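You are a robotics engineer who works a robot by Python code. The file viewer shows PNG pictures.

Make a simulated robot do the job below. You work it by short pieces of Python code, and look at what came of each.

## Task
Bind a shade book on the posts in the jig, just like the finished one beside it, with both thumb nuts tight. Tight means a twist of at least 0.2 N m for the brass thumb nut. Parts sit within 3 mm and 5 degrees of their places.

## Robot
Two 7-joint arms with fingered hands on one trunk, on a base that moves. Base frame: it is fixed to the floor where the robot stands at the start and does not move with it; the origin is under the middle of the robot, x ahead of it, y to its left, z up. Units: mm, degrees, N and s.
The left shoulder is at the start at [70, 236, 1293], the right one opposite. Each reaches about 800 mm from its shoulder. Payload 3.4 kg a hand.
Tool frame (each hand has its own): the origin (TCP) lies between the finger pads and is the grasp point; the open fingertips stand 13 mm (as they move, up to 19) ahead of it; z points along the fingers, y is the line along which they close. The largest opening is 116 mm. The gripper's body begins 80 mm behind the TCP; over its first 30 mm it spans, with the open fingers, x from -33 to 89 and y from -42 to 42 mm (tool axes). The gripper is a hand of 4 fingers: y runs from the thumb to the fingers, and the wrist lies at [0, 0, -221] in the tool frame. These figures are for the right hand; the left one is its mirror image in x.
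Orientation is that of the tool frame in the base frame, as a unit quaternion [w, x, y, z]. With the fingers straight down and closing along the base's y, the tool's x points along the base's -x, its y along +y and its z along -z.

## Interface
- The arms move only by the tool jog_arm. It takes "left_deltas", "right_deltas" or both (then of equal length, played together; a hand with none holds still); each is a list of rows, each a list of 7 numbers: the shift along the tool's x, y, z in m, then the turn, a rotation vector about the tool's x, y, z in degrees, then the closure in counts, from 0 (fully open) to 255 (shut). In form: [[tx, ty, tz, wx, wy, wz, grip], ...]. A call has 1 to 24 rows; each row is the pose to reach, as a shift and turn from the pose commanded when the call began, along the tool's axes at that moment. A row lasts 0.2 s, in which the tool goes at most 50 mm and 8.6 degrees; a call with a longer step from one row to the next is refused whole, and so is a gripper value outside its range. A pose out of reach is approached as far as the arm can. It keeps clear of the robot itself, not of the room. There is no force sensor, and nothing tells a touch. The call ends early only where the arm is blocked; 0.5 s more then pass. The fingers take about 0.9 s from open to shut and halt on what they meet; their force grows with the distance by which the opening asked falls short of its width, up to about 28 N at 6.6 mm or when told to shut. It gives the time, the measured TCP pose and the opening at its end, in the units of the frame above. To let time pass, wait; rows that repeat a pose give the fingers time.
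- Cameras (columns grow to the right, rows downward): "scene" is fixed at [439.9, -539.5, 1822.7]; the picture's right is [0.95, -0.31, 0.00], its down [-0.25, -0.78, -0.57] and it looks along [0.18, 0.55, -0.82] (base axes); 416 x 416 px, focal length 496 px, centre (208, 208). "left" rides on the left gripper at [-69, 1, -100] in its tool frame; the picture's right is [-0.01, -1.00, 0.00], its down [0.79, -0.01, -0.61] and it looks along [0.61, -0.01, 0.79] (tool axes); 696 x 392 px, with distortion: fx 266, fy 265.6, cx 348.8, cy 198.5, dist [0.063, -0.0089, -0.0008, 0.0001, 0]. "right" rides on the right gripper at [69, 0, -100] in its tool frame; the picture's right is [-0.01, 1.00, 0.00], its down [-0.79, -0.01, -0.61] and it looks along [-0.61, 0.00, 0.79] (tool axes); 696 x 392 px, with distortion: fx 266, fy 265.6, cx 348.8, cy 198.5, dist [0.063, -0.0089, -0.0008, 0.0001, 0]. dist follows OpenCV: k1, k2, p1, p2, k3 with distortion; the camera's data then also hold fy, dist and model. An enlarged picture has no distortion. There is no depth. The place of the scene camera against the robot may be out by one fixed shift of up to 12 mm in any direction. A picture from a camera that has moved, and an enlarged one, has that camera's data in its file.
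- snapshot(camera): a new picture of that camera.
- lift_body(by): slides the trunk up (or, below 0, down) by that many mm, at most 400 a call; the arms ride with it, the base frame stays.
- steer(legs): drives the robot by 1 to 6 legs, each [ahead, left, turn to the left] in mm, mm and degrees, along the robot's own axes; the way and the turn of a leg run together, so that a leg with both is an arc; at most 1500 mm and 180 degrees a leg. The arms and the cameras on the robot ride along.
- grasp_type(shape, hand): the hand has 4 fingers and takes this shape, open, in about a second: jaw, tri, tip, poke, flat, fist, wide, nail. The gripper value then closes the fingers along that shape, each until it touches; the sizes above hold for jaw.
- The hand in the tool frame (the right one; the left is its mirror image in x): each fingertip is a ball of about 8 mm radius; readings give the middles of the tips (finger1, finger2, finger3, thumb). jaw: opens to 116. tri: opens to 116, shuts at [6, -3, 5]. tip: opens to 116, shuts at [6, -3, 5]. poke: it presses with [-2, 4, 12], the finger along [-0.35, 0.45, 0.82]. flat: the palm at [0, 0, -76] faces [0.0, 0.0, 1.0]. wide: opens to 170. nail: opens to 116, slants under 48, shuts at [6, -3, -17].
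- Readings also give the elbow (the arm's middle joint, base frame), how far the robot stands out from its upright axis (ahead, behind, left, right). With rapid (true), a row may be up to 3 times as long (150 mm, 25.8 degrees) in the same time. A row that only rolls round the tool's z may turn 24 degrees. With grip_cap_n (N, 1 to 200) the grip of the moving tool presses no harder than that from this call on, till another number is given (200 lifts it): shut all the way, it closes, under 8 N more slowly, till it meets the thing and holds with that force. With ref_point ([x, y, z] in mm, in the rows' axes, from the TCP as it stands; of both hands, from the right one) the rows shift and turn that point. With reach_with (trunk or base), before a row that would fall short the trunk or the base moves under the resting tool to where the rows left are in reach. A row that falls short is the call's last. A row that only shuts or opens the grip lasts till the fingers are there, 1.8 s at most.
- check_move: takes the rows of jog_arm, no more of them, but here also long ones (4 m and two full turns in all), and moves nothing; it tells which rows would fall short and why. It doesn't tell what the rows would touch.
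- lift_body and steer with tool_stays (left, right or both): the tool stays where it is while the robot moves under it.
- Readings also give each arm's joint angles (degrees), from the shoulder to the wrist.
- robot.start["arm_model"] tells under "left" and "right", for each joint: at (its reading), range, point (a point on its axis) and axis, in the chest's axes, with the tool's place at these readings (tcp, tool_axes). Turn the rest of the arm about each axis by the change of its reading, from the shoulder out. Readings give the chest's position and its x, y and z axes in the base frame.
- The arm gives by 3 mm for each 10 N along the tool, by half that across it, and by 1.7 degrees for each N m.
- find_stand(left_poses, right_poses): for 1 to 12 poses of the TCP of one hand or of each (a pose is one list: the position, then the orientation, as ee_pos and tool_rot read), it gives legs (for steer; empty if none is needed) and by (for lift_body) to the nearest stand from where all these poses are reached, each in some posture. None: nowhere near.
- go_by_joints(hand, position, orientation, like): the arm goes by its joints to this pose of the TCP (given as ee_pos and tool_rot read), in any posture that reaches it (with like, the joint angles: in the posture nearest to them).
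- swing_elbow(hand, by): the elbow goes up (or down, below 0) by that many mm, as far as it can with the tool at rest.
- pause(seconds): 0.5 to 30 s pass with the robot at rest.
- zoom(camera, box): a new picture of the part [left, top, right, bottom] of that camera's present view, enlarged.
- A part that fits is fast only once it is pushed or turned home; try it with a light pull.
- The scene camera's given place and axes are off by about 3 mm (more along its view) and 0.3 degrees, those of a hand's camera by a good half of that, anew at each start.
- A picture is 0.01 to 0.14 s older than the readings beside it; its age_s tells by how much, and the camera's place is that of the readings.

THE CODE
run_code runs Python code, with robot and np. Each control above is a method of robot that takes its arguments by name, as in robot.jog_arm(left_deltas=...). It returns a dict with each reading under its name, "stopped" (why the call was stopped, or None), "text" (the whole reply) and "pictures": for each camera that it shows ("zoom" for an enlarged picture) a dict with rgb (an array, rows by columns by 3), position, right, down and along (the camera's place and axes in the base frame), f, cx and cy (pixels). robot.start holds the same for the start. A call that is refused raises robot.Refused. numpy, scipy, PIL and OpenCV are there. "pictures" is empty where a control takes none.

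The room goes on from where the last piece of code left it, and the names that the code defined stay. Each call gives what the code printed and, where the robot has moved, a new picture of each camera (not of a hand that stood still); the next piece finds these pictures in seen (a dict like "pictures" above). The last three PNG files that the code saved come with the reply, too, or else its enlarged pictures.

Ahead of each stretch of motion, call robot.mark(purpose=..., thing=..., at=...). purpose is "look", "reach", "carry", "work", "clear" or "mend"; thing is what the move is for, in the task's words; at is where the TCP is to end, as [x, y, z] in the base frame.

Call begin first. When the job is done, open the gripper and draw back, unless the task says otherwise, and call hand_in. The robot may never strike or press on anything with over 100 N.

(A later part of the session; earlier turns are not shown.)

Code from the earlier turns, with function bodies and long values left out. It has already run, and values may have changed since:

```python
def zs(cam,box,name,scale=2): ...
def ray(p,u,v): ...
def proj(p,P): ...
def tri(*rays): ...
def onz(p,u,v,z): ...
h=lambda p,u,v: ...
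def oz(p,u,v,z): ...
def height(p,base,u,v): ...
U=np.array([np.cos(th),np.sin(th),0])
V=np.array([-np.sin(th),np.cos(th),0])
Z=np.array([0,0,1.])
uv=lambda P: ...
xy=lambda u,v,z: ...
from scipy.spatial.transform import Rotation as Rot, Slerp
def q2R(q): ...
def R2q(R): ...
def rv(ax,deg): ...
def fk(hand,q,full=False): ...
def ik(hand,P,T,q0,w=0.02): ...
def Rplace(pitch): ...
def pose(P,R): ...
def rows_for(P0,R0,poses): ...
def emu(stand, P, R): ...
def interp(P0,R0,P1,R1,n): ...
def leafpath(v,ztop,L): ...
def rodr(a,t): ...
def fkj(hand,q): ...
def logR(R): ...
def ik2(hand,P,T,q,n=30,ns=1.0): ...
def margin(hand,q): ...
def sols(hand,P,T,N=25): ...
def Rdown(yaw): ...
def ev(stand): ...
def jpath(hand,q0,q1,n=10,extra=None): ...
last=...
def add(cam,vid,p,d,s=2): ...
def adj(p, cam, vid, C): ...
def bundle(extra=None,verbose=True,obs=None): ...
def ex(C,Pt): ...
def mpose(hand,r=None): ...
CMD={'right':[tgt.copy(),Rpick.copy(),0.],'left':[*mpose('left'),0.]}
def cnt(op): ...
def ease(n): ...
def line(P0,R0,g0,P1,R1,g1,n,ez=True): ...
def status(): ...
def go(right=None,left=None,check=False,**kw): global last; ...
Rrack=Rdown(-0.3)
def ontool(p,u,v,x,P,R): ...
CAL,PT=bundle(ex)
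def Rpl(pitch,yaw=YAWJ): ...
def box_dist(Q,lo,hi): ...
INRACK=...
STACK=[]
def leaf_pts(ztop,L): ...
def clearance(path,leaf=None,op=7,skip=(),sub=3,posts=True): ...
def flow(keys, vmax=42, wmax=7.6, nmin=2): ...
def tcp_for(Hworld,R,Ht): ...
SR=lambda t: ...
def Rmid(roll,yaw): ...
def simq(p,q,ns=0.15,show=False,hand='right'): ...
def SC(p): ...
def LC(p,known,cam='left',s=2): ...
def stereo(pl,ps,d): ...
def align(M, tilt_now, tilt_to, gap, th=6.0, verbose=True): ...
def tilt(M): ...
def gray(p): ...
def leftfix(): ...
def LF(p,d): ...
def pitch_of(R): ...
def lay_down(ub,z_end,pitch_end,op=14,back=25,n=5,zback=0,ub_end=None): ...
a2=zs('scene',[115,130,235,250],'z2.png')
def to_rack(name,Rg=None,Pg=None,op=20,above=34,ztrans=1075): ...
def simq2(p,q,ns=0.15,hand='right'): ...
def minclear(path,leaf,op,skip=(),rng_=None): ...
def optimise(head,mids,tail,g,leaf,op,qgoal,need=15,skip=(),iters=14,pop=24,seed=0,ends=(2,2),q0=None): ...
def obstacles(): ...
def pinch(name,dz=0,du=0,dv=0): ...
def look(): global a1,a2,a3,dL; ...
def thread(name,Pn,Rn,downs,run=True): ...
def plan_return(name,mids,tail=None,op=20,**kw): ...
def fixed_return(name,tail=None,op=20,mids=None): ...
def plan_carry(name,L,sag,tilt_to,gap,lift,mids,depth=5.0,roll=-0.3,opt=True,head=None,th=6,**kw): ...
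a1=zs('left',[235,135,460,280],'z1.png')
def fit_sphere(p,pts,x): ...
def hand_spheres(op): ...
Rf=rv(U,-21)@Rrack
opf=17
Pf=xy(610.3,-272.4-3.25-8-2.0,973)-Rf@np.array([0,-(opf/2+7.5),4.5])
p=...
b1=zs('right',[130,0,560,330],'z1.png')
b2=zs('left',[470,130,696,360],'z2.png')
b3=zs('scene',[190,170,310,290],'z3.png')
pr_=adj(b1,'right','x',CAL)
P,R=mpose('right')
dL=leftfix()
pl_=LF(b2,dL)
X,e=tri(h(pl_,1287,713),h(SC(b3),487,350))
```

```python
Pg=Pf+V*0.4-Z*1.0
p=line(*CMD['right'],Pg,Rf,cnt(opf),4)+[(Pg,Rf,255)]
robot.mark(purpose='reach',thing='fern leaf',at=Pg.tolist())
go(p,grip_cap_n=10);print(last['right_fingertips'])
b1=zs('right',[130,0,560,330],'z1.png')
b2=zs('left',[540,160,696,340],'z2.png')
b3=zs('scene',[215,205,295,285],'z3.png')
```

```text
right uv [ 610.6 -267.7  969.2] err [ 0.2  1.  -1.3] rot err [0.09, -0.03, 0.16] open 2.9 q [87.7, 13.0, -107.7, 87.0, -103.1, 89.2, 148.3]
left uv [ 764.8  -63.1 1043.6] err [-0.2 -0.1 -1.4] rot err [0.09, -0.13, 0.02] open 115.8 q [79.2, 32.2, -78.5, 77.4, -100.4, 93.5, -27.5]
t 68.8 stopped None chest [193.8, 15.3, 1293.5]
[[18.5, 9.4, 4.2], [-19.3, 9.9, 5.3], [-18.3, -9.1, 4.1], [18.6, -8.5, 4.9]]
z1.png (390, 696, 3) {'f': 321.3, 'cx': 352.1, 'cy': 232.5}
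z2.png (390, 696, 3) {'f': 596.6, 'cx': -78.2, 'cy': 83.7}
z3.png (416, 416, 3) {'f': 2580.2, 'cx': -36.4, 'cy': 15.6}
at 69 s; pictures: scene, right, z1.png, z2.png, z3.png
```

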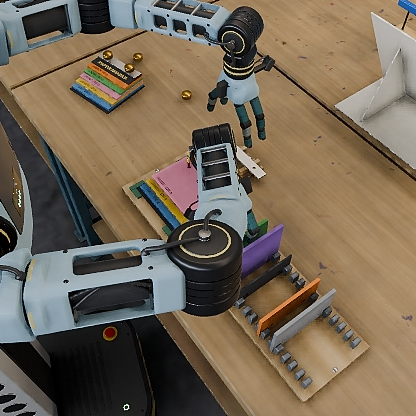

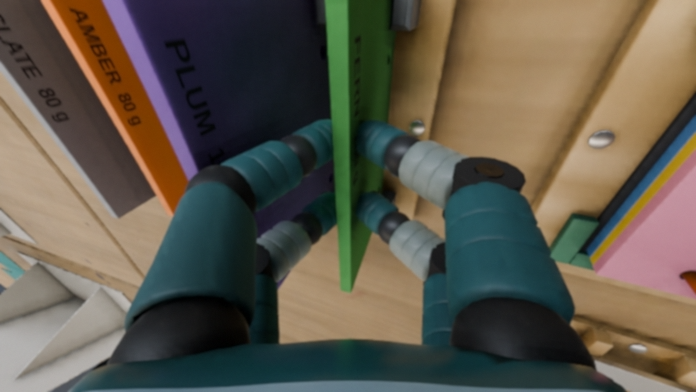

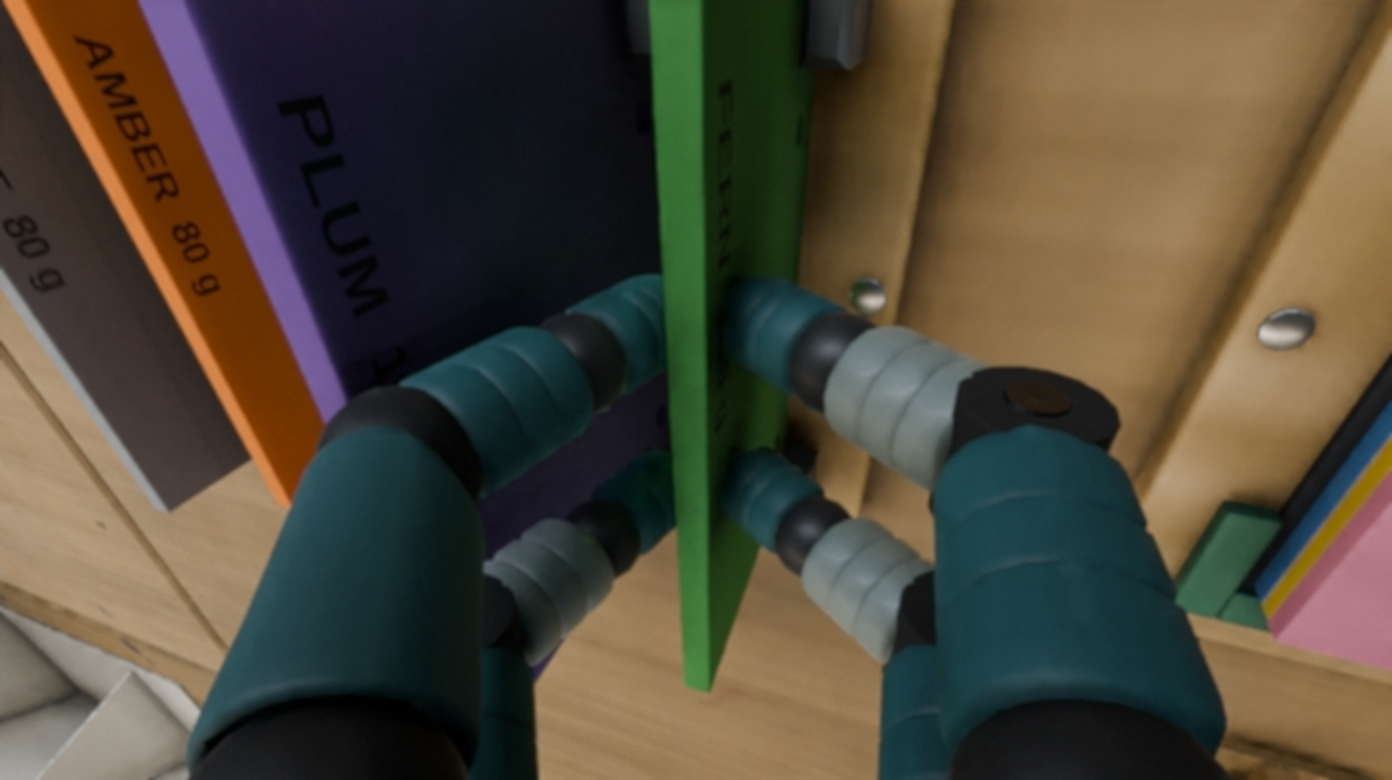

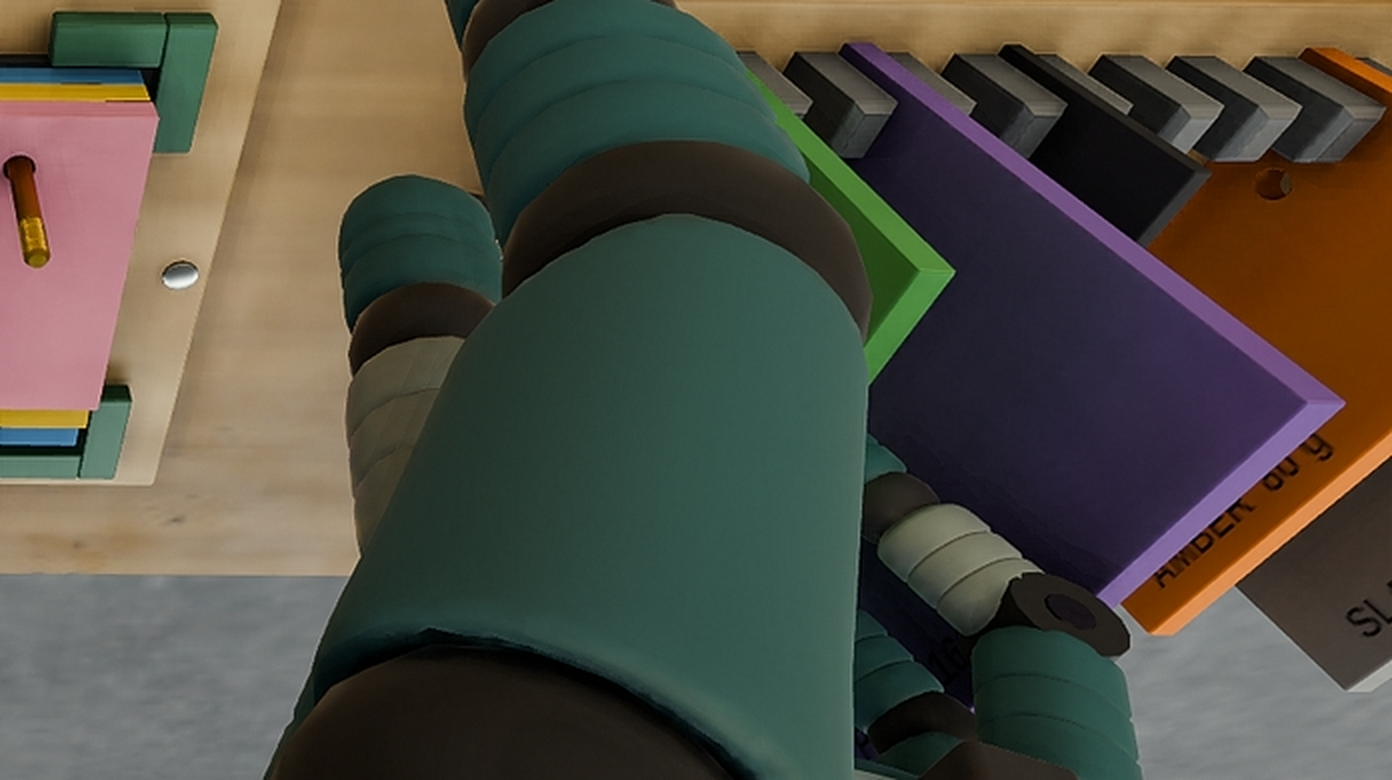

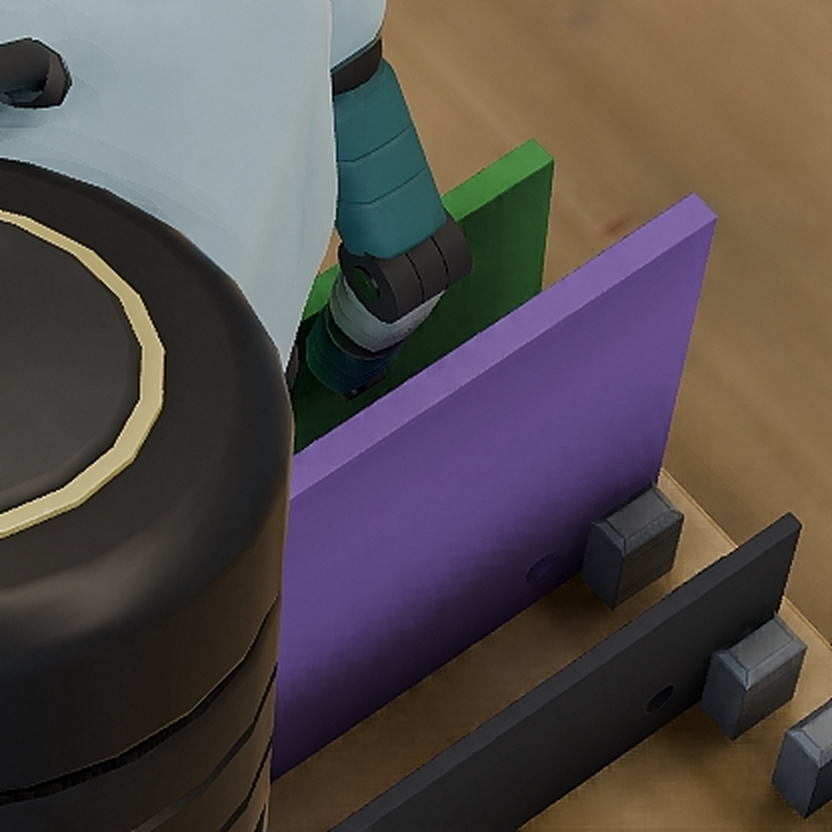

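```python
gc=np.array([0,0,4.5]);G0=CMD['right'][0]+CMD['right'][1]@gc
p=[]
for dz,dv,ps in [(5,0,-20),(13,0,-17),(23,0,-12.5),(35,2,-7),(48,6,-2),(58,10,2)]:
    R=rv(U,ps)@Rrack;p.append((G0+Z*dz+V*dv-R@gc,R,255))
clearance([tuple(CMD['right'])]+p,op=3,skip=('fern',))
robot.mark(purpose='carry',thing='fern leaf',at=xy(600,-62,972).tolist())
go(p);print(last['right_fingertips'])
b1=zs('right',[130,0,560,330],'z1.png')
b3=zs('scene',[205,185,295,275],'z3.png')
```

```text
clear [((8.5, 0.3), ('hand', 'plum'))]
right uv [ 610.5 -260.6 1029.2] err [ 0.2 -0.2  0.4] rot err [0.09, 0.0, -0.02] open 3.3 q [88.5, 28.5, -95.4, 94.6, -90.7, 82.3, 137.9]
left uv [ 764.   -63.2 1043. ] err [-1.  -0.2 -2. ] rot err [0.09, -0.13, 0.02] open 115.8 q [79.2, 32.2, -78.5, 77.4, -100.4, 93.4, -27.5]
t 70.7 stopped None chest [193.7, 14.9, 1293.6]
[[19.1, 9.8, 4.6], [-19.3, 9.9, 5.3], [-18.3, -9.1, 4.1], [18.9, -7.8, 3.8]]
z1.png (390, 696, 3) {'f': 321.3, 'cx': 352.1, 'cy': 232.5}
z3.png (416, 416, 3) {'f': 2293.5, 'cx': 13.9, 'cy': 106.3}
at 71 s; pictures: scene, right, z1.png, z3.png
```

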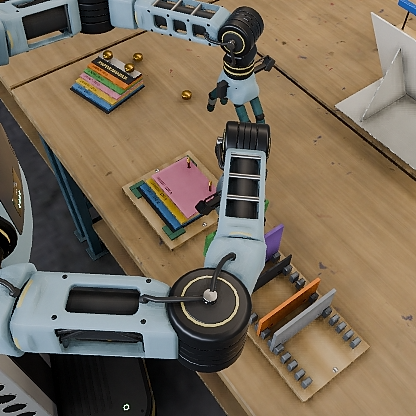

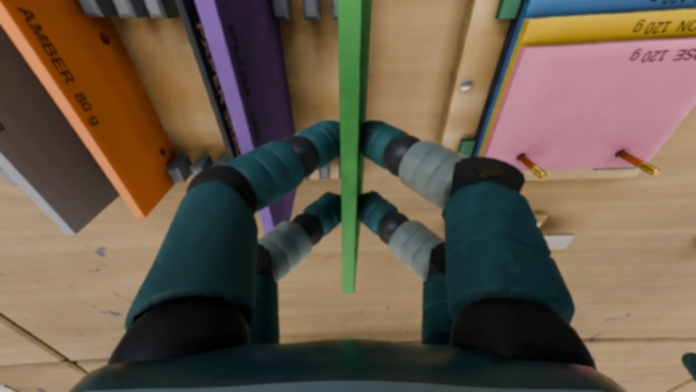

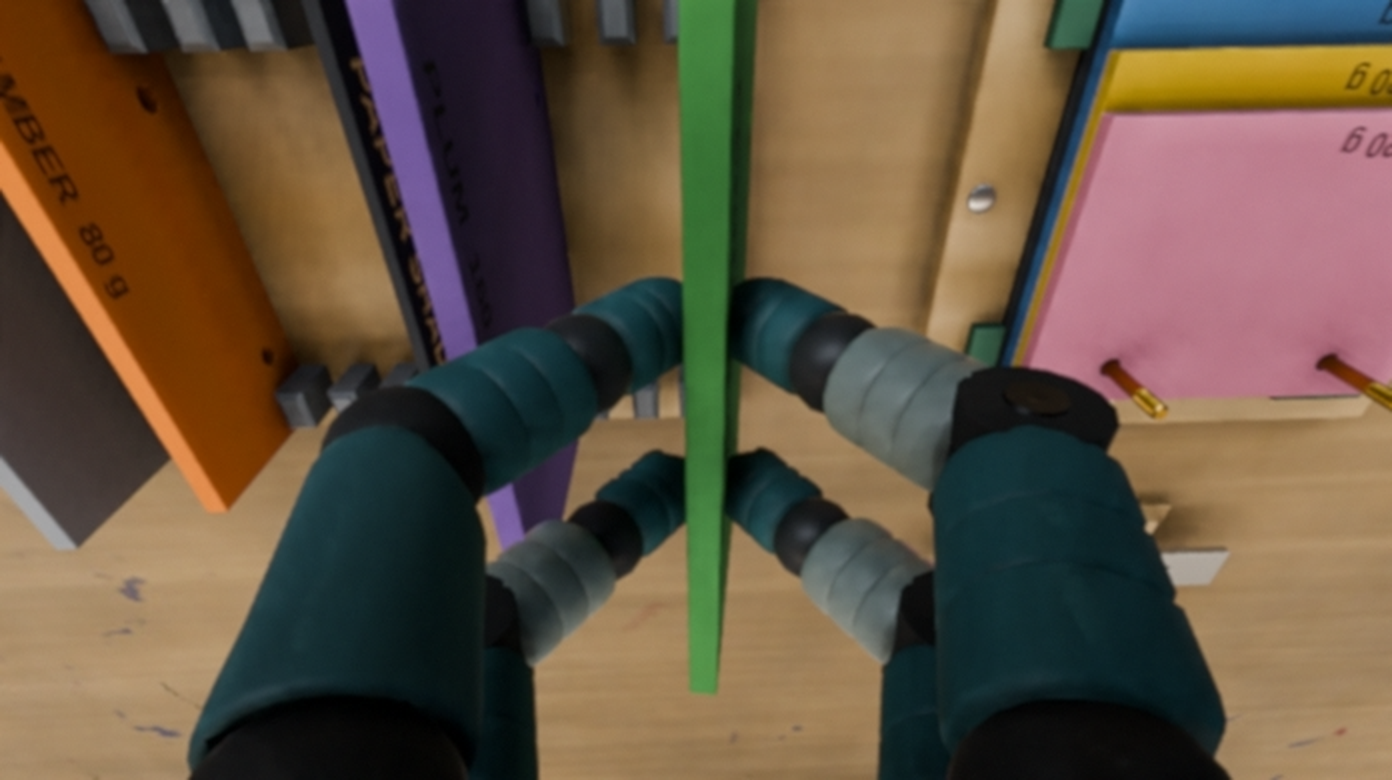

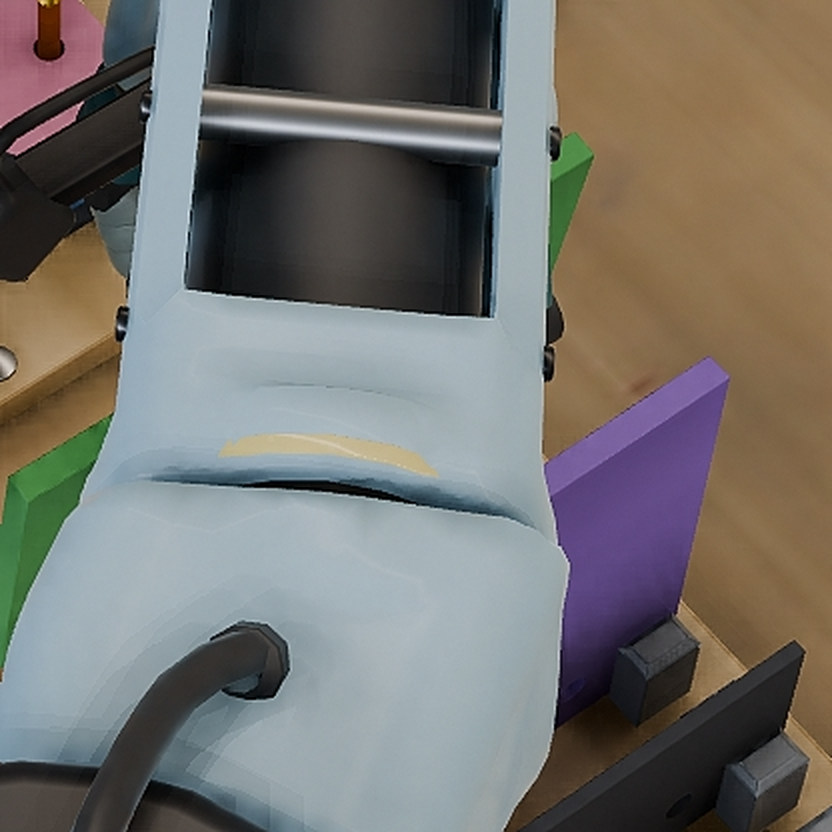

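```python
Pc,Rc,g=CMD['right']
p,xc=plan_carry('fern',83,0,10,11,0,[(604,-225,1058,35,5),(590,-135,1040,72,24),(592,-65,1008,83,58)],depth=8.3,head=[(Pc,Rc,255)],need=20)
```

```text
end [601.1 -61.3 972.7]
cost 67.9 [[616.0, -265.0, 1041.0, 24.0, 10.0], [590.0, -157.0, 1044.0, 67.0, 14.0], [588.0, -82.0, 1004.0, 88.0, 66.0]]
clear [((6.2, 20.0), ('leaf', 'postA')), ((7.9, 20.0), ('leaf', 'postB')), ((18.8, 20.0), ('hand', 'st1')), ((19.2, 20.0), ('hand', 'st2')), ((24.8, 20.0), ('hand', 'st0')), ((25.8, 10.7), ('hand', 'plum'))]
every row is in reach
[ 612.5 -262.6 1031.7] [ 87.2  30.6 -94.2  94.2 -88.8  80.1 137.2] 0.0 [ 377.9 -480.  1281.4]
[ 615.1 -264.6 1036.7] [ 85.2  35.  -91.5  94.9 -85.5  76.1 136.3] 0.0 [ 362.7 -494.5 1274.7]
[ 616.3 -265.1 1040.2] [ 82.5  39.  -88.9  95.4 -81.5  71.9 134.3] 0.0 [ 347.  -506.8 1266. ]
[ 615.5 -262.4 1041.5] [ 79.   42.3 -86.3  95.5 -76.6  67.8 130.6] 0.0 [ 332.5 -515.9 1255.1]
[ 611.6 -249.4 1042.3] [ 74.9  44.8 -83.9  96.6 -71.9  63.  127.2] 0.0 [ 319.9 -521.6 1242.5]
[ 606.1 -229.9 1043. ] [ 70.1  46.4 -81.6  98.4 -67.3  57.7 123.4] 0.0 [ 308.9 -524.5 1228.4]
[ 599.7 -206.3 1043.5] [ 64.8  47.2 -79.4 100.3 -62.7  52.1 118.8] 0.0 [ 299.4 -524.5 1212.2]
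[ 593.5 -179.9 1043.8] [ 58.7  47.  -77.  102.  -58.2  46.3 113. ] 0.0 [ 291.3 -521.  1193.2]
[ 589.8 -152.9 1043.9] [ 51.8  45.7 -74.5 103.4 -54.3  39.9 106.3] 0.0 [ 283.6 -513.7 1171.1]
[ 589.2 -135.5 1040.6] [ 45.2  45.7 -73.  106.8 -53.7  30.  102.4] 0.0 [ 269.4 -509.1 1152.9]
[ 588.8 -123.7 1035.7] [ 39.   45.6 -72.2 110.3 -54.6  19.2  99.6] 0.0 [ 254.6 -503.7 1136.9]
[ 588.5 -114.1 1030.2] [ 32.8  44.4 -71.6 113.  -56.2   8.5  96.9] 0.0 [ 240.8 -494.7 1119.8]
[ 588.3 -105.7 1024.2] [ 26.   41.8 -70.5 114.4 -58.8  -1.4  94.3] 0.0 [ 226.9 -479.9 1100.1]
[ 588.2  -97.8 1017.8] [ 19.1  37.9 -69.2 114.7 -62.9 -10.5  92.3] 0.0 [ 212.6 -458.8 1078.9]
[ 588.1  -90.1 1010.9] [ 13.1  32.9 -68.7 113.6 -67.8 -19.4  91.3] 0.0 [ 200.2 -432.9 1059.7]
[ 588.1  -82.  1003.2] [  8.7  27.2 -69.4 111.3 -71.5 -28.4  90. ] 0.0 [ 192.1 -403.9 1044.1]
[590.3 -74.1 994.2] [  5.6  20.8 -70.2 108.2 -72.1 -37.1  86.2] 0.0 [ 189.  -372.3 1032.1]
[595.1 -67.5 984.3] [  3.3  14.  -70.3 104.3 -71.5 -45.1  81.7] 0.0 [ 189.3 -338.4 1024.1]
[599.3 -63.  976.3] [  1.9   8.3 -70.1 100.4 -71.3 -51.   78.6] 0.0 [ 191.5 -310.7 1021. ]
[601.1 -61.3 972.7] [  1.4   5.8 -69.9  98.6 -71.3 -53.6  77.6] 0.0 [ 193.3 -298.7 1020.5]
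rows 20 err 0.0 margin 29 maxstep 11 end [  1.4   5.8 -69.9  98.6 -71.3 -53.6  77.6]
at 71 s; pictures: scene
```

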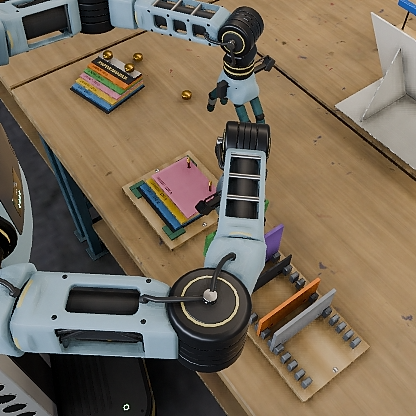

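```python
p,xc=plan_carry('fern',83,0,10,14,0,[(608,-246,1044,24,7),(591,-157,1044,66,15),(589,-82,1006,87,65)],depth=8.3,head=[(Pc,Rc,255)],opt=False)
robot.mark(purpose='carry',thing='fern leaf',at=p[-1][0].tolist())
go(p,grip_cap_n=200);INRACK.pop('fern');print(last['right_fingertips'])
look()
```

```text
end [601.1 -61.3 975.7]
clear [((9.2, 20.0), ('leaf', 'postA')), ((10.5, 20.0), ('leaf', 'postB')), ((21.8, 20.0), ('hand', 'st1')), ((21.8, 20.0), ('hand', 'st2')), ((27.8, 20.0), ('hand', 'st0')), ((29.2, 0.3), ('hand', 'plum'))]
every row is in reach
[ 610.3 -259.4 1032.7] [ 87.3  30.6 -94.1  94.6 -88.6  80.2 137. ] 0.0 [ 378.1 -479.8 1281.6]
[ 609.6 -255.  1039.5] [ 85.3  34.5 -91.3  95.9 -84.9  76.4 135.7] 0.0 [ 364.2 -493.1 1275. ]
[ 608.4 -248.6 1043.6] [ 82.6  38.  -88.7  97.  -81.1  72.2 134.2] 0.0 [ 350.6 -503.9 1266.1]
[ 606.8 -240.1 1044. ] [ 79.1  41.  -86.4  97.9 -77.2  67.4 131.9] 0.0 [ 337.6 -512.2 1254.6]
[ 604.  -227.4 1044. ] [ 75.   43.4 -84.2  99.1 -73.2  62.3 128.9] 0.0 [ 325.4 -517.9 1241.7]
[ 600.4 -211.8 1044. ] [ 70.3  45.2 -82.  100.3 -69.   56.9 125.1] 0.0 [ 314.1 -521.2 1227.4]
[ 596.6 -194.  1044. ] [ 65.   46.2 -79.8 101.6 -64.5  51.4 120.5] 0.0 [ 303.6 -522.  1211.6]
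[ 593.  -174.3 1044. ] [ 59.1  46.5 -77.4 102.8 -60.2  45.6 115.1] 0.0 [ 293.7 -520.  1193.6]
[ 590.8 -152.9 1043.9] [ 52.7  46.2 -75.3 104.8 -57.1  38.2 110.1] 0.0 [ 283.4 -515.6 1174.4]
[ 590.2 -136.9 1040.9] [ 46.9  46.6 -74.5 108.5 -57.5  27.9 107.8] 0.0 [ 270.1 -512.6 1158.8]
[ 589.8 -124.9 1036.4] [ 41.9  46.5 -75.  111.9 -59.6  16.6 106.8] 0.0 [ 258.2 -508.3 1145.1]
[ 589.5 -114.7 1031. ] [ 38.3  45.6 -77.3 114.3 -62.6   4.5 106.7] 0.0 [ 251.  -502.4 1133.4]
[ 589.3 -105.5 1025.1] [ 37.9  43.9 -83.  115.6 -64.4  -9.3 106.6] 0.0 [ 253.3 -495.8 1126.2]
[ 589.1  -96.9 1018.8] [ 36.3  40.5 -87.1 115.7 -63.5 -22.2 103.5] 0.0 [ 257.  -483.2 1113.6]
[ 589.   -88.7 1012. ] [ 32.2  35.8 -88.1 114.5 -63.3 -33.   99.6] 0.0 [ 255.9 -462.9 1094. ]
[ 589.1  -80.5 1004.6] [ 27.8  30.3 -88.2 112.4 -63.1 -42.8  96. ] 0.0 [ 253.8 -437.2 1074.1]
[591.4 -73.1 996. ] [ 24.   24.  -87.6 109.2 -62.1 -51.6  91.9] 0.0 [ 252.7 -407.3 1056.8]
[595.7 -66.9 986.7] [ 20.7  17.4 -86.5 105.1 -60.9 -59.4  87.8] 0.0 [ 252.7 -374.7 1043.7]
[599.5 -62.8 979.1] [ 18.4  11.9 -85.3 101.1 -60.3 -65.1  85. ] 0.0 [ 253.1 -347.5 1036.5]
[601.1 -61.3 975.7] [ 17.4   9.5 -84.5  99.2 -60.2 -67.3  83.9] 0.0 [ 253.  -335.3 1034.1]
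rows 20 err 0.0 margin 28 maxstep 14 end [ 17.4   9.5 -84.5  99.2 -60.2 -67.3  83.9]
right uv [601.6 -61.1 976. ] err [0.4 0.2 0.3] rot err [-0.06, 0.34, 0.14] open 3.6 q [17.8, 9.7, -84.7, 100.1, -59.5, -67.6, 83.1]
left uv [ 764.   -62.8 1043. ] err [-1.   0.2 -2. ] rot err [-0.02, -0.11, 0.02] open 115.8 q [79.3, 32.0, -78.5, 77.0, -100.4, 93.5, -27.7]
t 75.4 stopped None chest [192.9, 16.3, 1292.9]
[[19.0, 8.8, 3.9], [-19.3, 8.5, 4.1], [-19.6, -8.3, 3.0], [19.6, -6.3, 4.0]]
left fix 12 [0.13, 0.51, 0.61, 0.05, 0.03, -0.08] rms px 0.18
z1.png (390, 696, 3) {'f': 599.3, 'cx': 345.2, 'cy': 64.1}
z2.png (416, 416, 3) {'f': 2064.1, 'cx': 303.7, 'cy': 345.3}
at 75 s; pictures: scene, right, z1.png, z2.png
```

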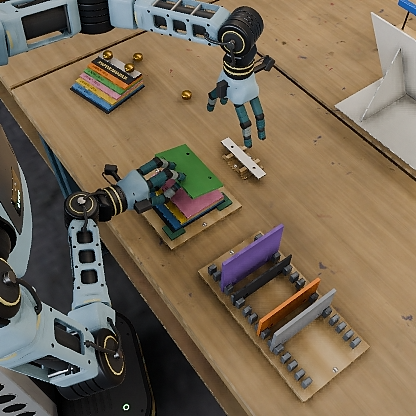

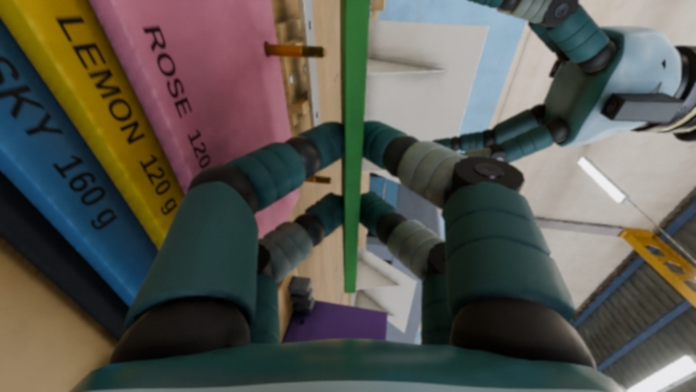

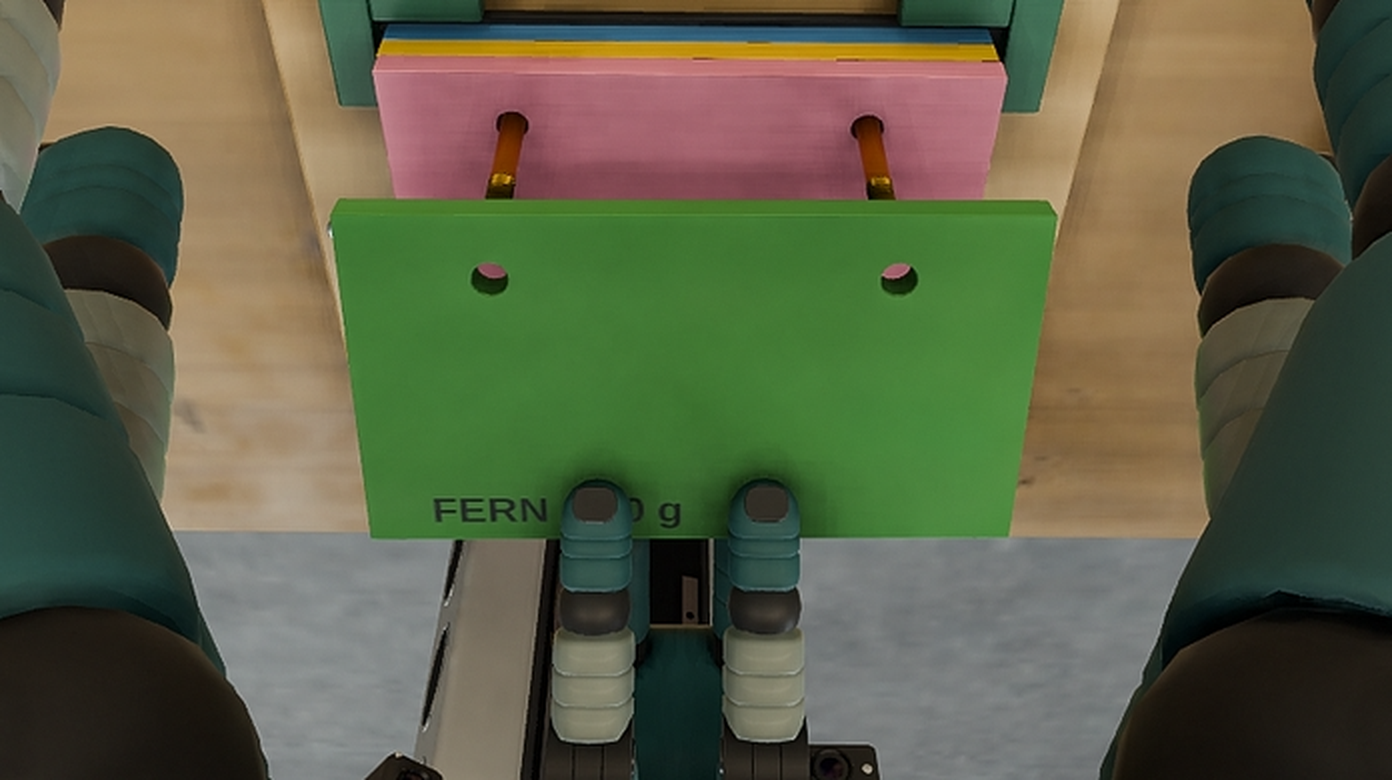

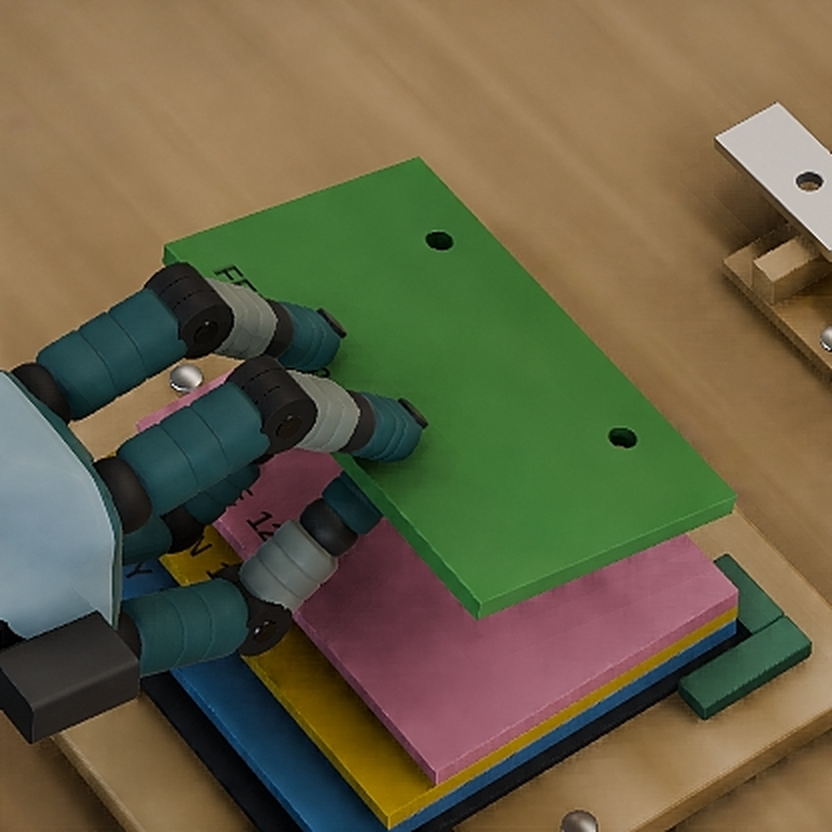

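```python
M=stereo(LF(a1,dL),SC(a2),{'hA':((490,278.5),(439.5,240.5)),'hB':((899,279),(622.5,438)),'cFL':((332,215),(419,157)),'cFR':((1057,217),(735,495)),'cNL':((371,538),(163,245)),'cNR':((1009,536),(478,601)),'pFR':((1006,77),(738,591))})
print(tilt(M))
Pn,Rn=align(M,tilt(M),11,4,th=6.5)
p=thread('fern leaf',Pn,Rn,(2.5,6,9,12),run=False)
```

```text
hA [659.9 -22.9 968.6] [0.1, 0.1] tool [38.3  3.4 58.6]
hB [ 659.4 -106.5  967.5] [0.1, 0.1] tool [-45.3   1.7  58.5]
cFL [674.3   7.5 965.8] [0.1, 0.1] tool [68.8  3.4 73.2]
cFR [ 673.3 -137.   963.9] [0.2, 0.2] tool [-75.8   0.5  72.9]
cNL [592.6   8.4 984. ] [0.1, 0.1] tool [ 69.4   6.7 -10.4]
cNR [ 592.3 -136.9  982.7] [0.6, 0.6] tool [-75.8   4.4 -10.2]
pFR [ 676.1 -136.   918.6] [0.0, 0.0] tool [-74.4 -43.5  83.8]
12.831217852753172
holes off (u,v,z) [-2.2 -1.7  5.7] turn [-0.79, 0.0, 0.16] tcp shift [ 1.9  1.7 -7.6]
clear [((0.4, 6.0), ('hand', 'st1')), ((1.9, 6.0), ('hand', 'st2')), ((6.5, 6.0), ('hand', 'st0')), ((12.6, 6.0), ('hand', 'board')), ((17.3, 6.0), ('hand', 'jig')), ((22.3, 6.0), ('hand', 'blkL')), ((29.0, 6.0), ('hand', 'blkR')), ((29.1, 6.0), ('hand', 'table'))]
at 75 s; pictures: none, as the robot has not moved
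```

```python
STACK[2]=(99,911.6,918.4)
Pn,Rn=align(M,tilt(M),12.3,3,th=6.5)
p=thread('fern leaf',Pn,Rn,(2,5,8,10.5))
```

```text
holes off (u,v,z) [-2.3 -1.7  6.7] turn [-0.79, 0.0, 0.16] tcp shift [ 2.2  1.7 -7.3]
clear [((3.2, 6.0), ('hand', 'st1')), ((3.9, 6.0), ('hand', 'st2')), ((9.3, 6.0), ('hand', 'st0')), ((15.4, 6.0), ('hand', 'board')), ((20.1, 6.0), ('hand', 'jig')), ((24.1, 6.0), ('hand', 'blkL'))]
right uv [602.7 -59.3 958.2] err [-0.6  0.3  0.2] rot err [0.07, 0.11, -0.14] open 3.7 q [17.6, 8.7, -85.4, 95.3, -62.3, -66.4, 86.9]
left uv [ 764.   -62.8 1043. ] err [-1.   0.2 -2. ] rot err [-0.02, -0.11, 0.02] open 115.8 q [79.3, 32.0, -78.5, 77.1, -100.4, 93.5, -27.7]
t 77.1 stopped None chest [192.9, 16.2, 1292.9]
z1.png (390, 696, 3) {'f': 865.8, 'cx': 344.1, 'cy': 125.1}
z2.png (416, 416, 3) {'f': 1720.1, 'cx': 322.4, 'cy': 270.4}
at 77 s; pictures: scene, right, z1.png, z2.png
```

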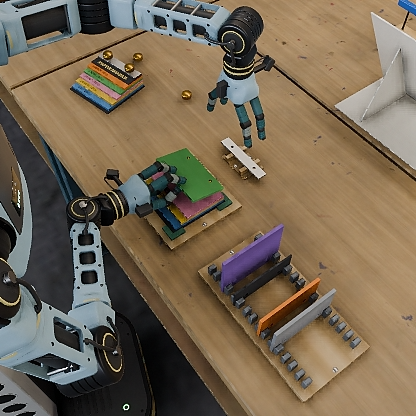

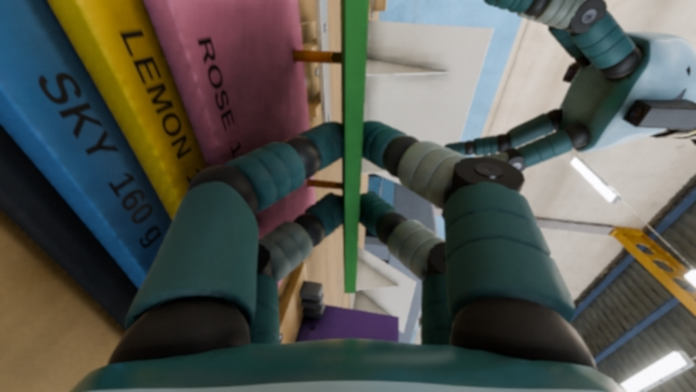

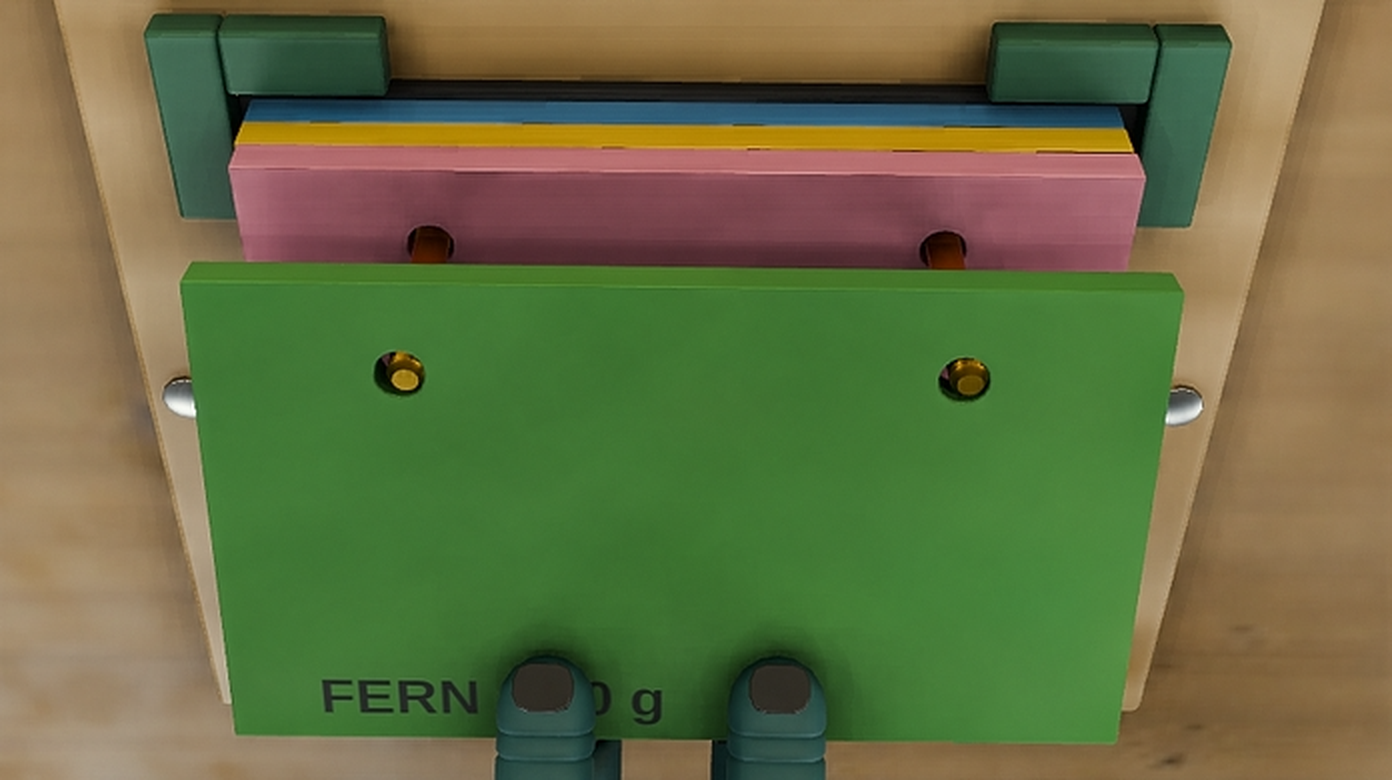

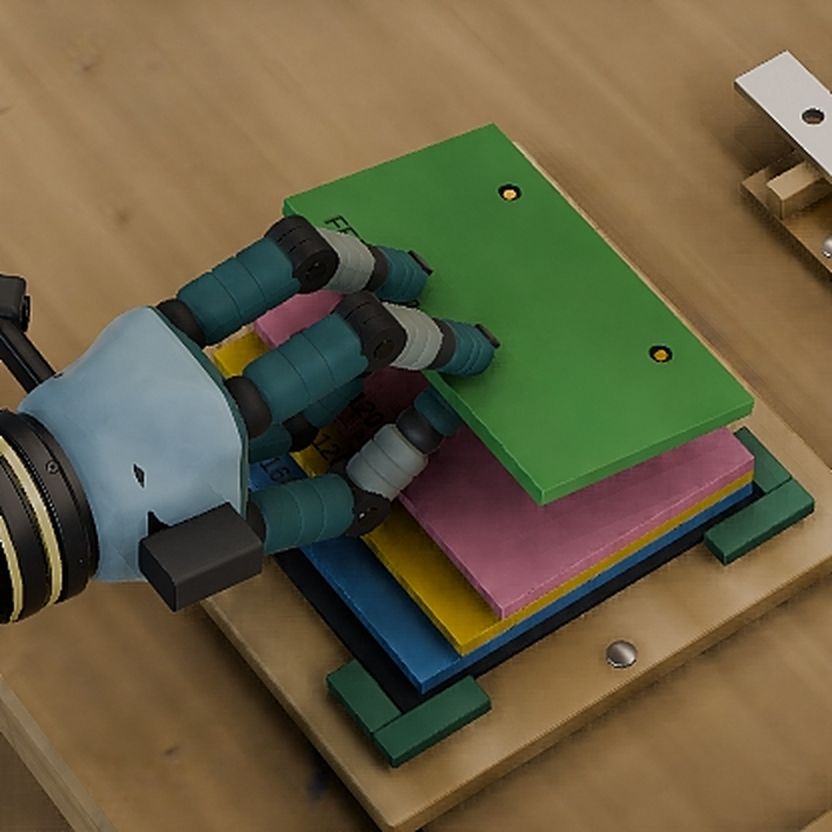

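```python
def lay_down(z_end,pitch_end,op=13,back=25,n=5,du=0,dv=0,first=(1.5,4)):
    Pc,Rc,g=CMD['right'];b=np.array([0,-(op/2+7.5),4.5]);R1=rv(V,first[1])@Rc;P1=Pc+Z*first[0]
    B0=uv(P1+R1@b);Re=Rpl(pitch_end)
    s=Slerp([0,1],Rot.from_matrix([R1,Re]));rows=[(P1,R1,cnt(op))]
    for t in ease(n):
        R=s(min(t,1)).as_matrix();B=xy(B0[0]+du*t,B0[1]+dv*t,B0[2]+(z_end-B0[2])*t**1.3);rows.append((B-R@b,R,cnt(op)))
    for t in (0.2,0.45,0.72,1.0):
        B=xy(B0[0]+du-back*t,B0[1]+dv,z_end);rows.append((B-Re@b,Re,cnt(op)))
    print('ball from',B0);clearance(rows,op=op)
    return rows
p=lay_down(930.5,34,du=-3,dv=-0.8,back=26)
robot.mark(purpose='carry',thing='fern leaf',at=p[5][0].tolist())
go(p[:6]);prest=p[6:]
a1=zs('left',[235,135,460,280],'z1.png')
```

```text
ball from [604.4 -59.9 944.8]
clear [((3.6, 6.0), ('hand', 'st2')), ((7.4, 0.3), ('hand', 'st1')), ((12.7, 0.3), ('hand', 'st0')), ((18.8, 0.3), ('hand', 'board')), ((23.5, 0.3), ('hand', 'jig')), ((26.4, 0.3), ('hand', 'blkL'))]
right uv [605.5 -59.9 943.2] err [ 0.   0.8 -1.4] rot err [0.23, 0.12, -0.21] open 11.2 q [17.8, 5.3, -75.6, 103.1, -30.0, -73.5, 63.0]
left uv [ 763.9  -62.1 1042.6] err [-1.1  0.9 -2.4] rot err [-0.02, -0.11, 0.02] open 115.8 q [79.3, 32.0, -78.5, 77.1, -100.4, 93.4, -27.7]
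t 78.9 stopped None chest [192.8, 16.4, 1293.0]
z1.png (390, 696, 3) {'f': 716.9, 'cx': 351.3, 'cy': 170.5}
at 79 s; pictures: scene, right, z1.png
```

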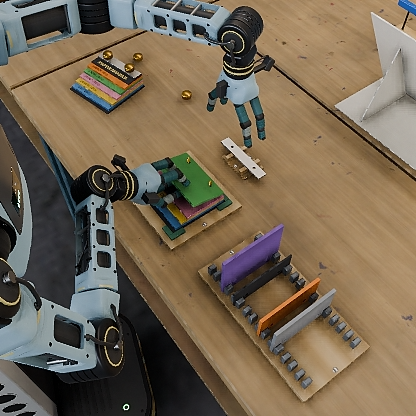

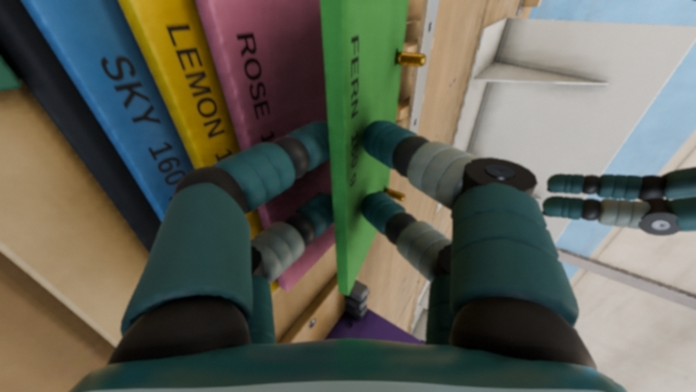

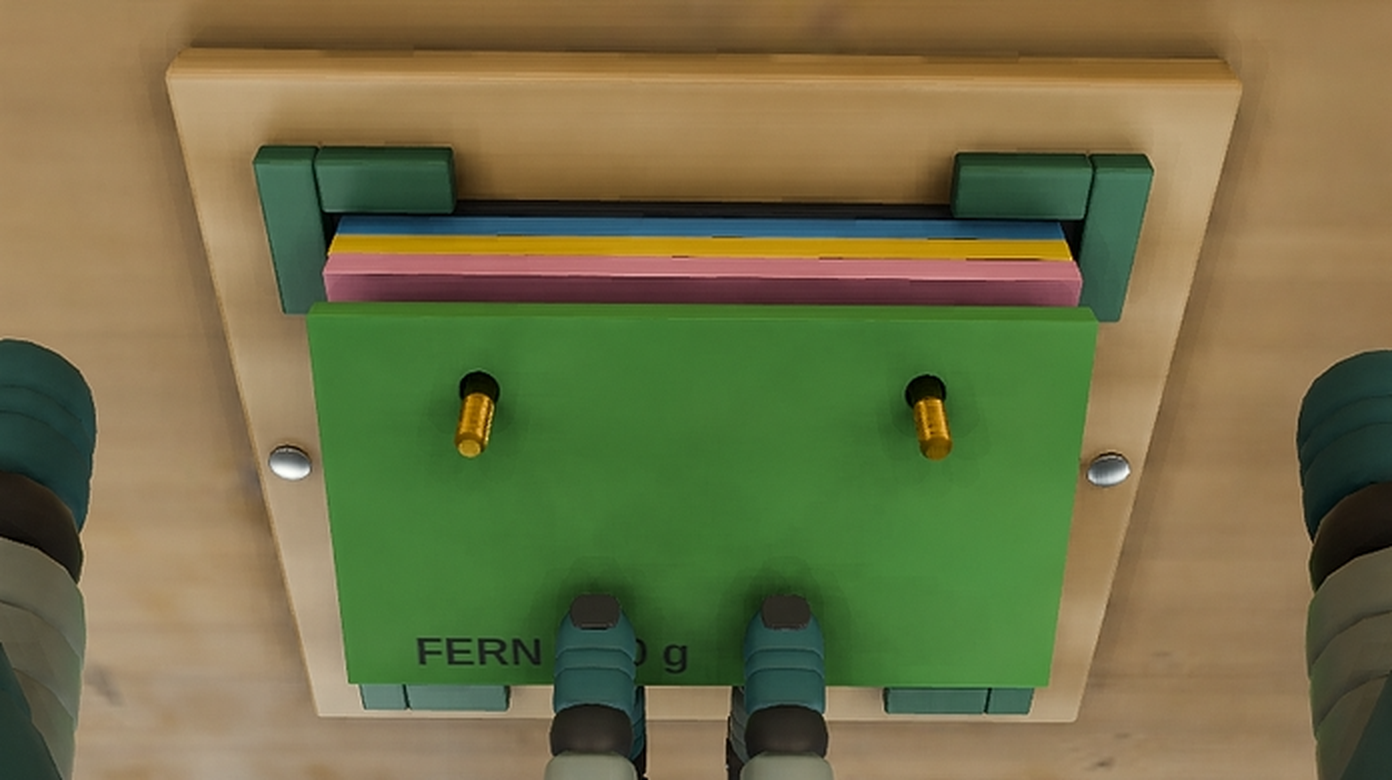

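```python
STACK.append((83,918.4,925))
robot.mark(purpose='clear',thing='fern leaf',at=prest[-1][0].tolist())
go(prest)
a1=zs('left',[235,135,460,280],'z1.png')
Ra=rv(U,-14)@Rrack;opf=16
Pa=xy(610.0,-424.1-3.25-8-2.5,962.2-6)-Ra@np.array([0,-(opf/2+7.5),4.5]);print(uv(Pa))
clearance(line(Pa+Z*30,Ra,0,Pa,Ra,0,6),op=opf)
p,xr,ok=plan_return('amber',[[575,-105,996,77,63],[565,-150,1036,81,28],[590,-280,1068,40,4.],[608,-390,1040,0,0]],tail=[(Pa+Z*26,Ra,cnt(opf))],op=opf,need=18)
```

```text
right uv [579.7 -61.6 943.7] err [ 0.2 -0.9 -0.9] rot err [0.1, 0.03, -0.17] open 14.3 q [15.0, 7.4, -77.5, 107.1, -32.9, -75.4, 63.7]
left uv [ 763.9  -62.2 1042.6] err [-1.1  0.8 -2.4] rot err [-0.02, -0.11, 0.02] open 115.8 q [79.3, 32.0, -78.5, 77.0, -100.4, 93.4, -27.7]
t 80.4 stopped None chest [192.8, 16.3, 1293.0]
z1.png (390, 696, 3) {'f': 716.9, 'cx': 351.3, 'cy': 170.5}
[ 610.1 -421.7  956.8]
clear [((2.1, 3.7), ('hand', 'amber')), ((3.8, 5.0), ('hand', 'slate'))]
cost 88.0 [[574.0, -112.0, 995.0, 80.0, 65.0], [569.0, -156.0, 1034.0, 81.0, 41.0], [596.0, -281.0, 1079.0, 33.0, 8.0], [597.0, -400.0, 1032.0, 0.0, 6.0]]
clear [((4.3, 0.3), ('hand', 'st2')), ((9.7, 23.0), ('hand', 'amber')), ((10.5, 0.3), ('hand', 'st1')), ((11.1, 0.3), ('hand', 'st3')), ((12.8, 23.0), ('hand', 'slate')), ((16.7, 0.3), ('hand', 'st0')), ((22.5, 0.3), ('hand', 'board')), ((25.8, 2.0), ('hand', 'blkR')), ((26.9, 0.3), ('hand', 'jig')), ((27.3, 9.3), ('hand', 'plum'))]
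every row is in reach
[579.1 -65.2 949.5] [ 15.2  10.8 -78.6 108.7 -35.3 -71.4  65.4] 0.0 [ 243.5 -339.4 1032.3]
[578.2 -74.3 959.1] [ 15.9  17.2 -79.9 112.  -39.6 -63.7  68.9] 0.0 [ 235.3 -368.6 1037.2]
[577.1 -85.  969.8] [ 17.   23.9 -80.5 114.9 -43.8 -55.1  73.1] 0.0 [ 227.8 -398.8 1046.5]
[575.8 -97.4 981.7] [ 18.6  30.8 -80.3 117.4 -47.7 -45.5  77.8] 0.0 [ 220.8 -429.1 1060.4]
[ 574.3 -111.5  994.9] [ 20.7  37.8 -79.1 119.6 -50.9 -35.2  82.5] 0.0 [ 214.8 -458.1 1078.8]
[ 572.4 -125.4 1008.2] [ 23.6  44.4 -77.3 121.4 -51.5 -24.   86.6] 0.0 [ 210.8 -484.  1100.6]
[ 570.5 -138.6 1020.6] [ 26.   49.7 -74.1 121.9 -51.4 -11.5  90.9] 0.0 [ 206.6 -503.  1120.6]
[ 569.2 -154.  1032.1] [ 26.4  53.2 -68.  120.7 -51.    2.8  94.2] 0.0 [ 200.9 -514.1 1134. ]
[ 570.6 -172.3 1042.6] [ 32.6  56.3 -67.5 118.3 -48.2  14.6  96.2] 0.0 [ 208.  -526.9 1154.7]
[ 574.1 -187.8 1051.5] [ 43.3  58.2 -72.  115.9 -49.4  23.6 102. ] 0.0 [ 223.5 -537.7 1179.7]
[ 578.3 -201.9 1058.9] [ 52.5  58.4 -75.4 113.2 -52.7  32.3 108.2] 0.0 [ 238.5 -542.8 1199.3]
[ 582.8 -215.5 1065.2] [ 60.   57.2 -77.4 110.2 -56.3  41.  113.3] 0.0 [ 253.6 -544.1 1214.8]
[ 587.1 -229.5 1070.5] [ 66.2  55.3 -78.9 107.  -59.6  49.4 117.2] 0.0 [ 269.  -542.9 1228.3]
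[ 591.1 -244.6 1074.7] [ 71.7  53.  -80.3 103.9 -62.7  57.4 120. ] 0.0 [ 284.  -540.1 1241.2]
[ 594.2 -261.9 1077.7] [ 76.5  50.7 -81.8 101.1 -65.9  64.6 122.2] 0.0 [ 297.1 -536.5 1254. ]
[ 595.9 -283.5 1078.7] [ 80.7  49.2 -83.6  99.  -69.5  70.8 124.1] 0.0 [ 305.9 -533.8 1266.3]
[ 596.3 -312.4 1073.9] [ 83.9  48.6 -85.8  97.4 -73.6  75.8 125. ] 0.0 [ 309.7 -532.7 1275.9]
[ 596.5 -344.2 1063.7] [ 86.1  48.1 -88.4  95.7 -78.4  79.6 124.9] 0.0 [ 312.2 -531.7 1282.2]
[ 596.8 -374.1 1050.3] [ 87.5  47.4 -91.4  94.5 -84.   82.1 124.9] 0.0 [ 315.2 -530.1 1285.8]
[ 597.3 -397.4 1034.6] [ 88.3  46.2 -94.7  94.  -90.2  83.5 125.8] 0.0 [ 320.5 -527.1 1287. ]
[ 601.  -411.7 1014. ] [ 88.2  43.4 -98.3  93.  -96.8  83.9 126.5] 0.0 [ 331.4 -519.9 1284.5]
[ 607.2 -419.4  992.7] [  87.3   40.  -101.4   90.8 -101.9   83.6  126. ] 0.0 [ 343.9 -510.6 1278.9]
[ 610.1 -421.7  982.8] [  86.7   38.4 -102.7   89.7 -104.2   83.3  125.9] 0.0 [ 349.7 -505.8 1275.8]
rows 23 err 0.0 margin 22 maxstep 14 end [  86.7   38.4 -102.7   89.7 -104.2   83.3  125.9]
at 80 s; pictures: scene, right, z1.png
```

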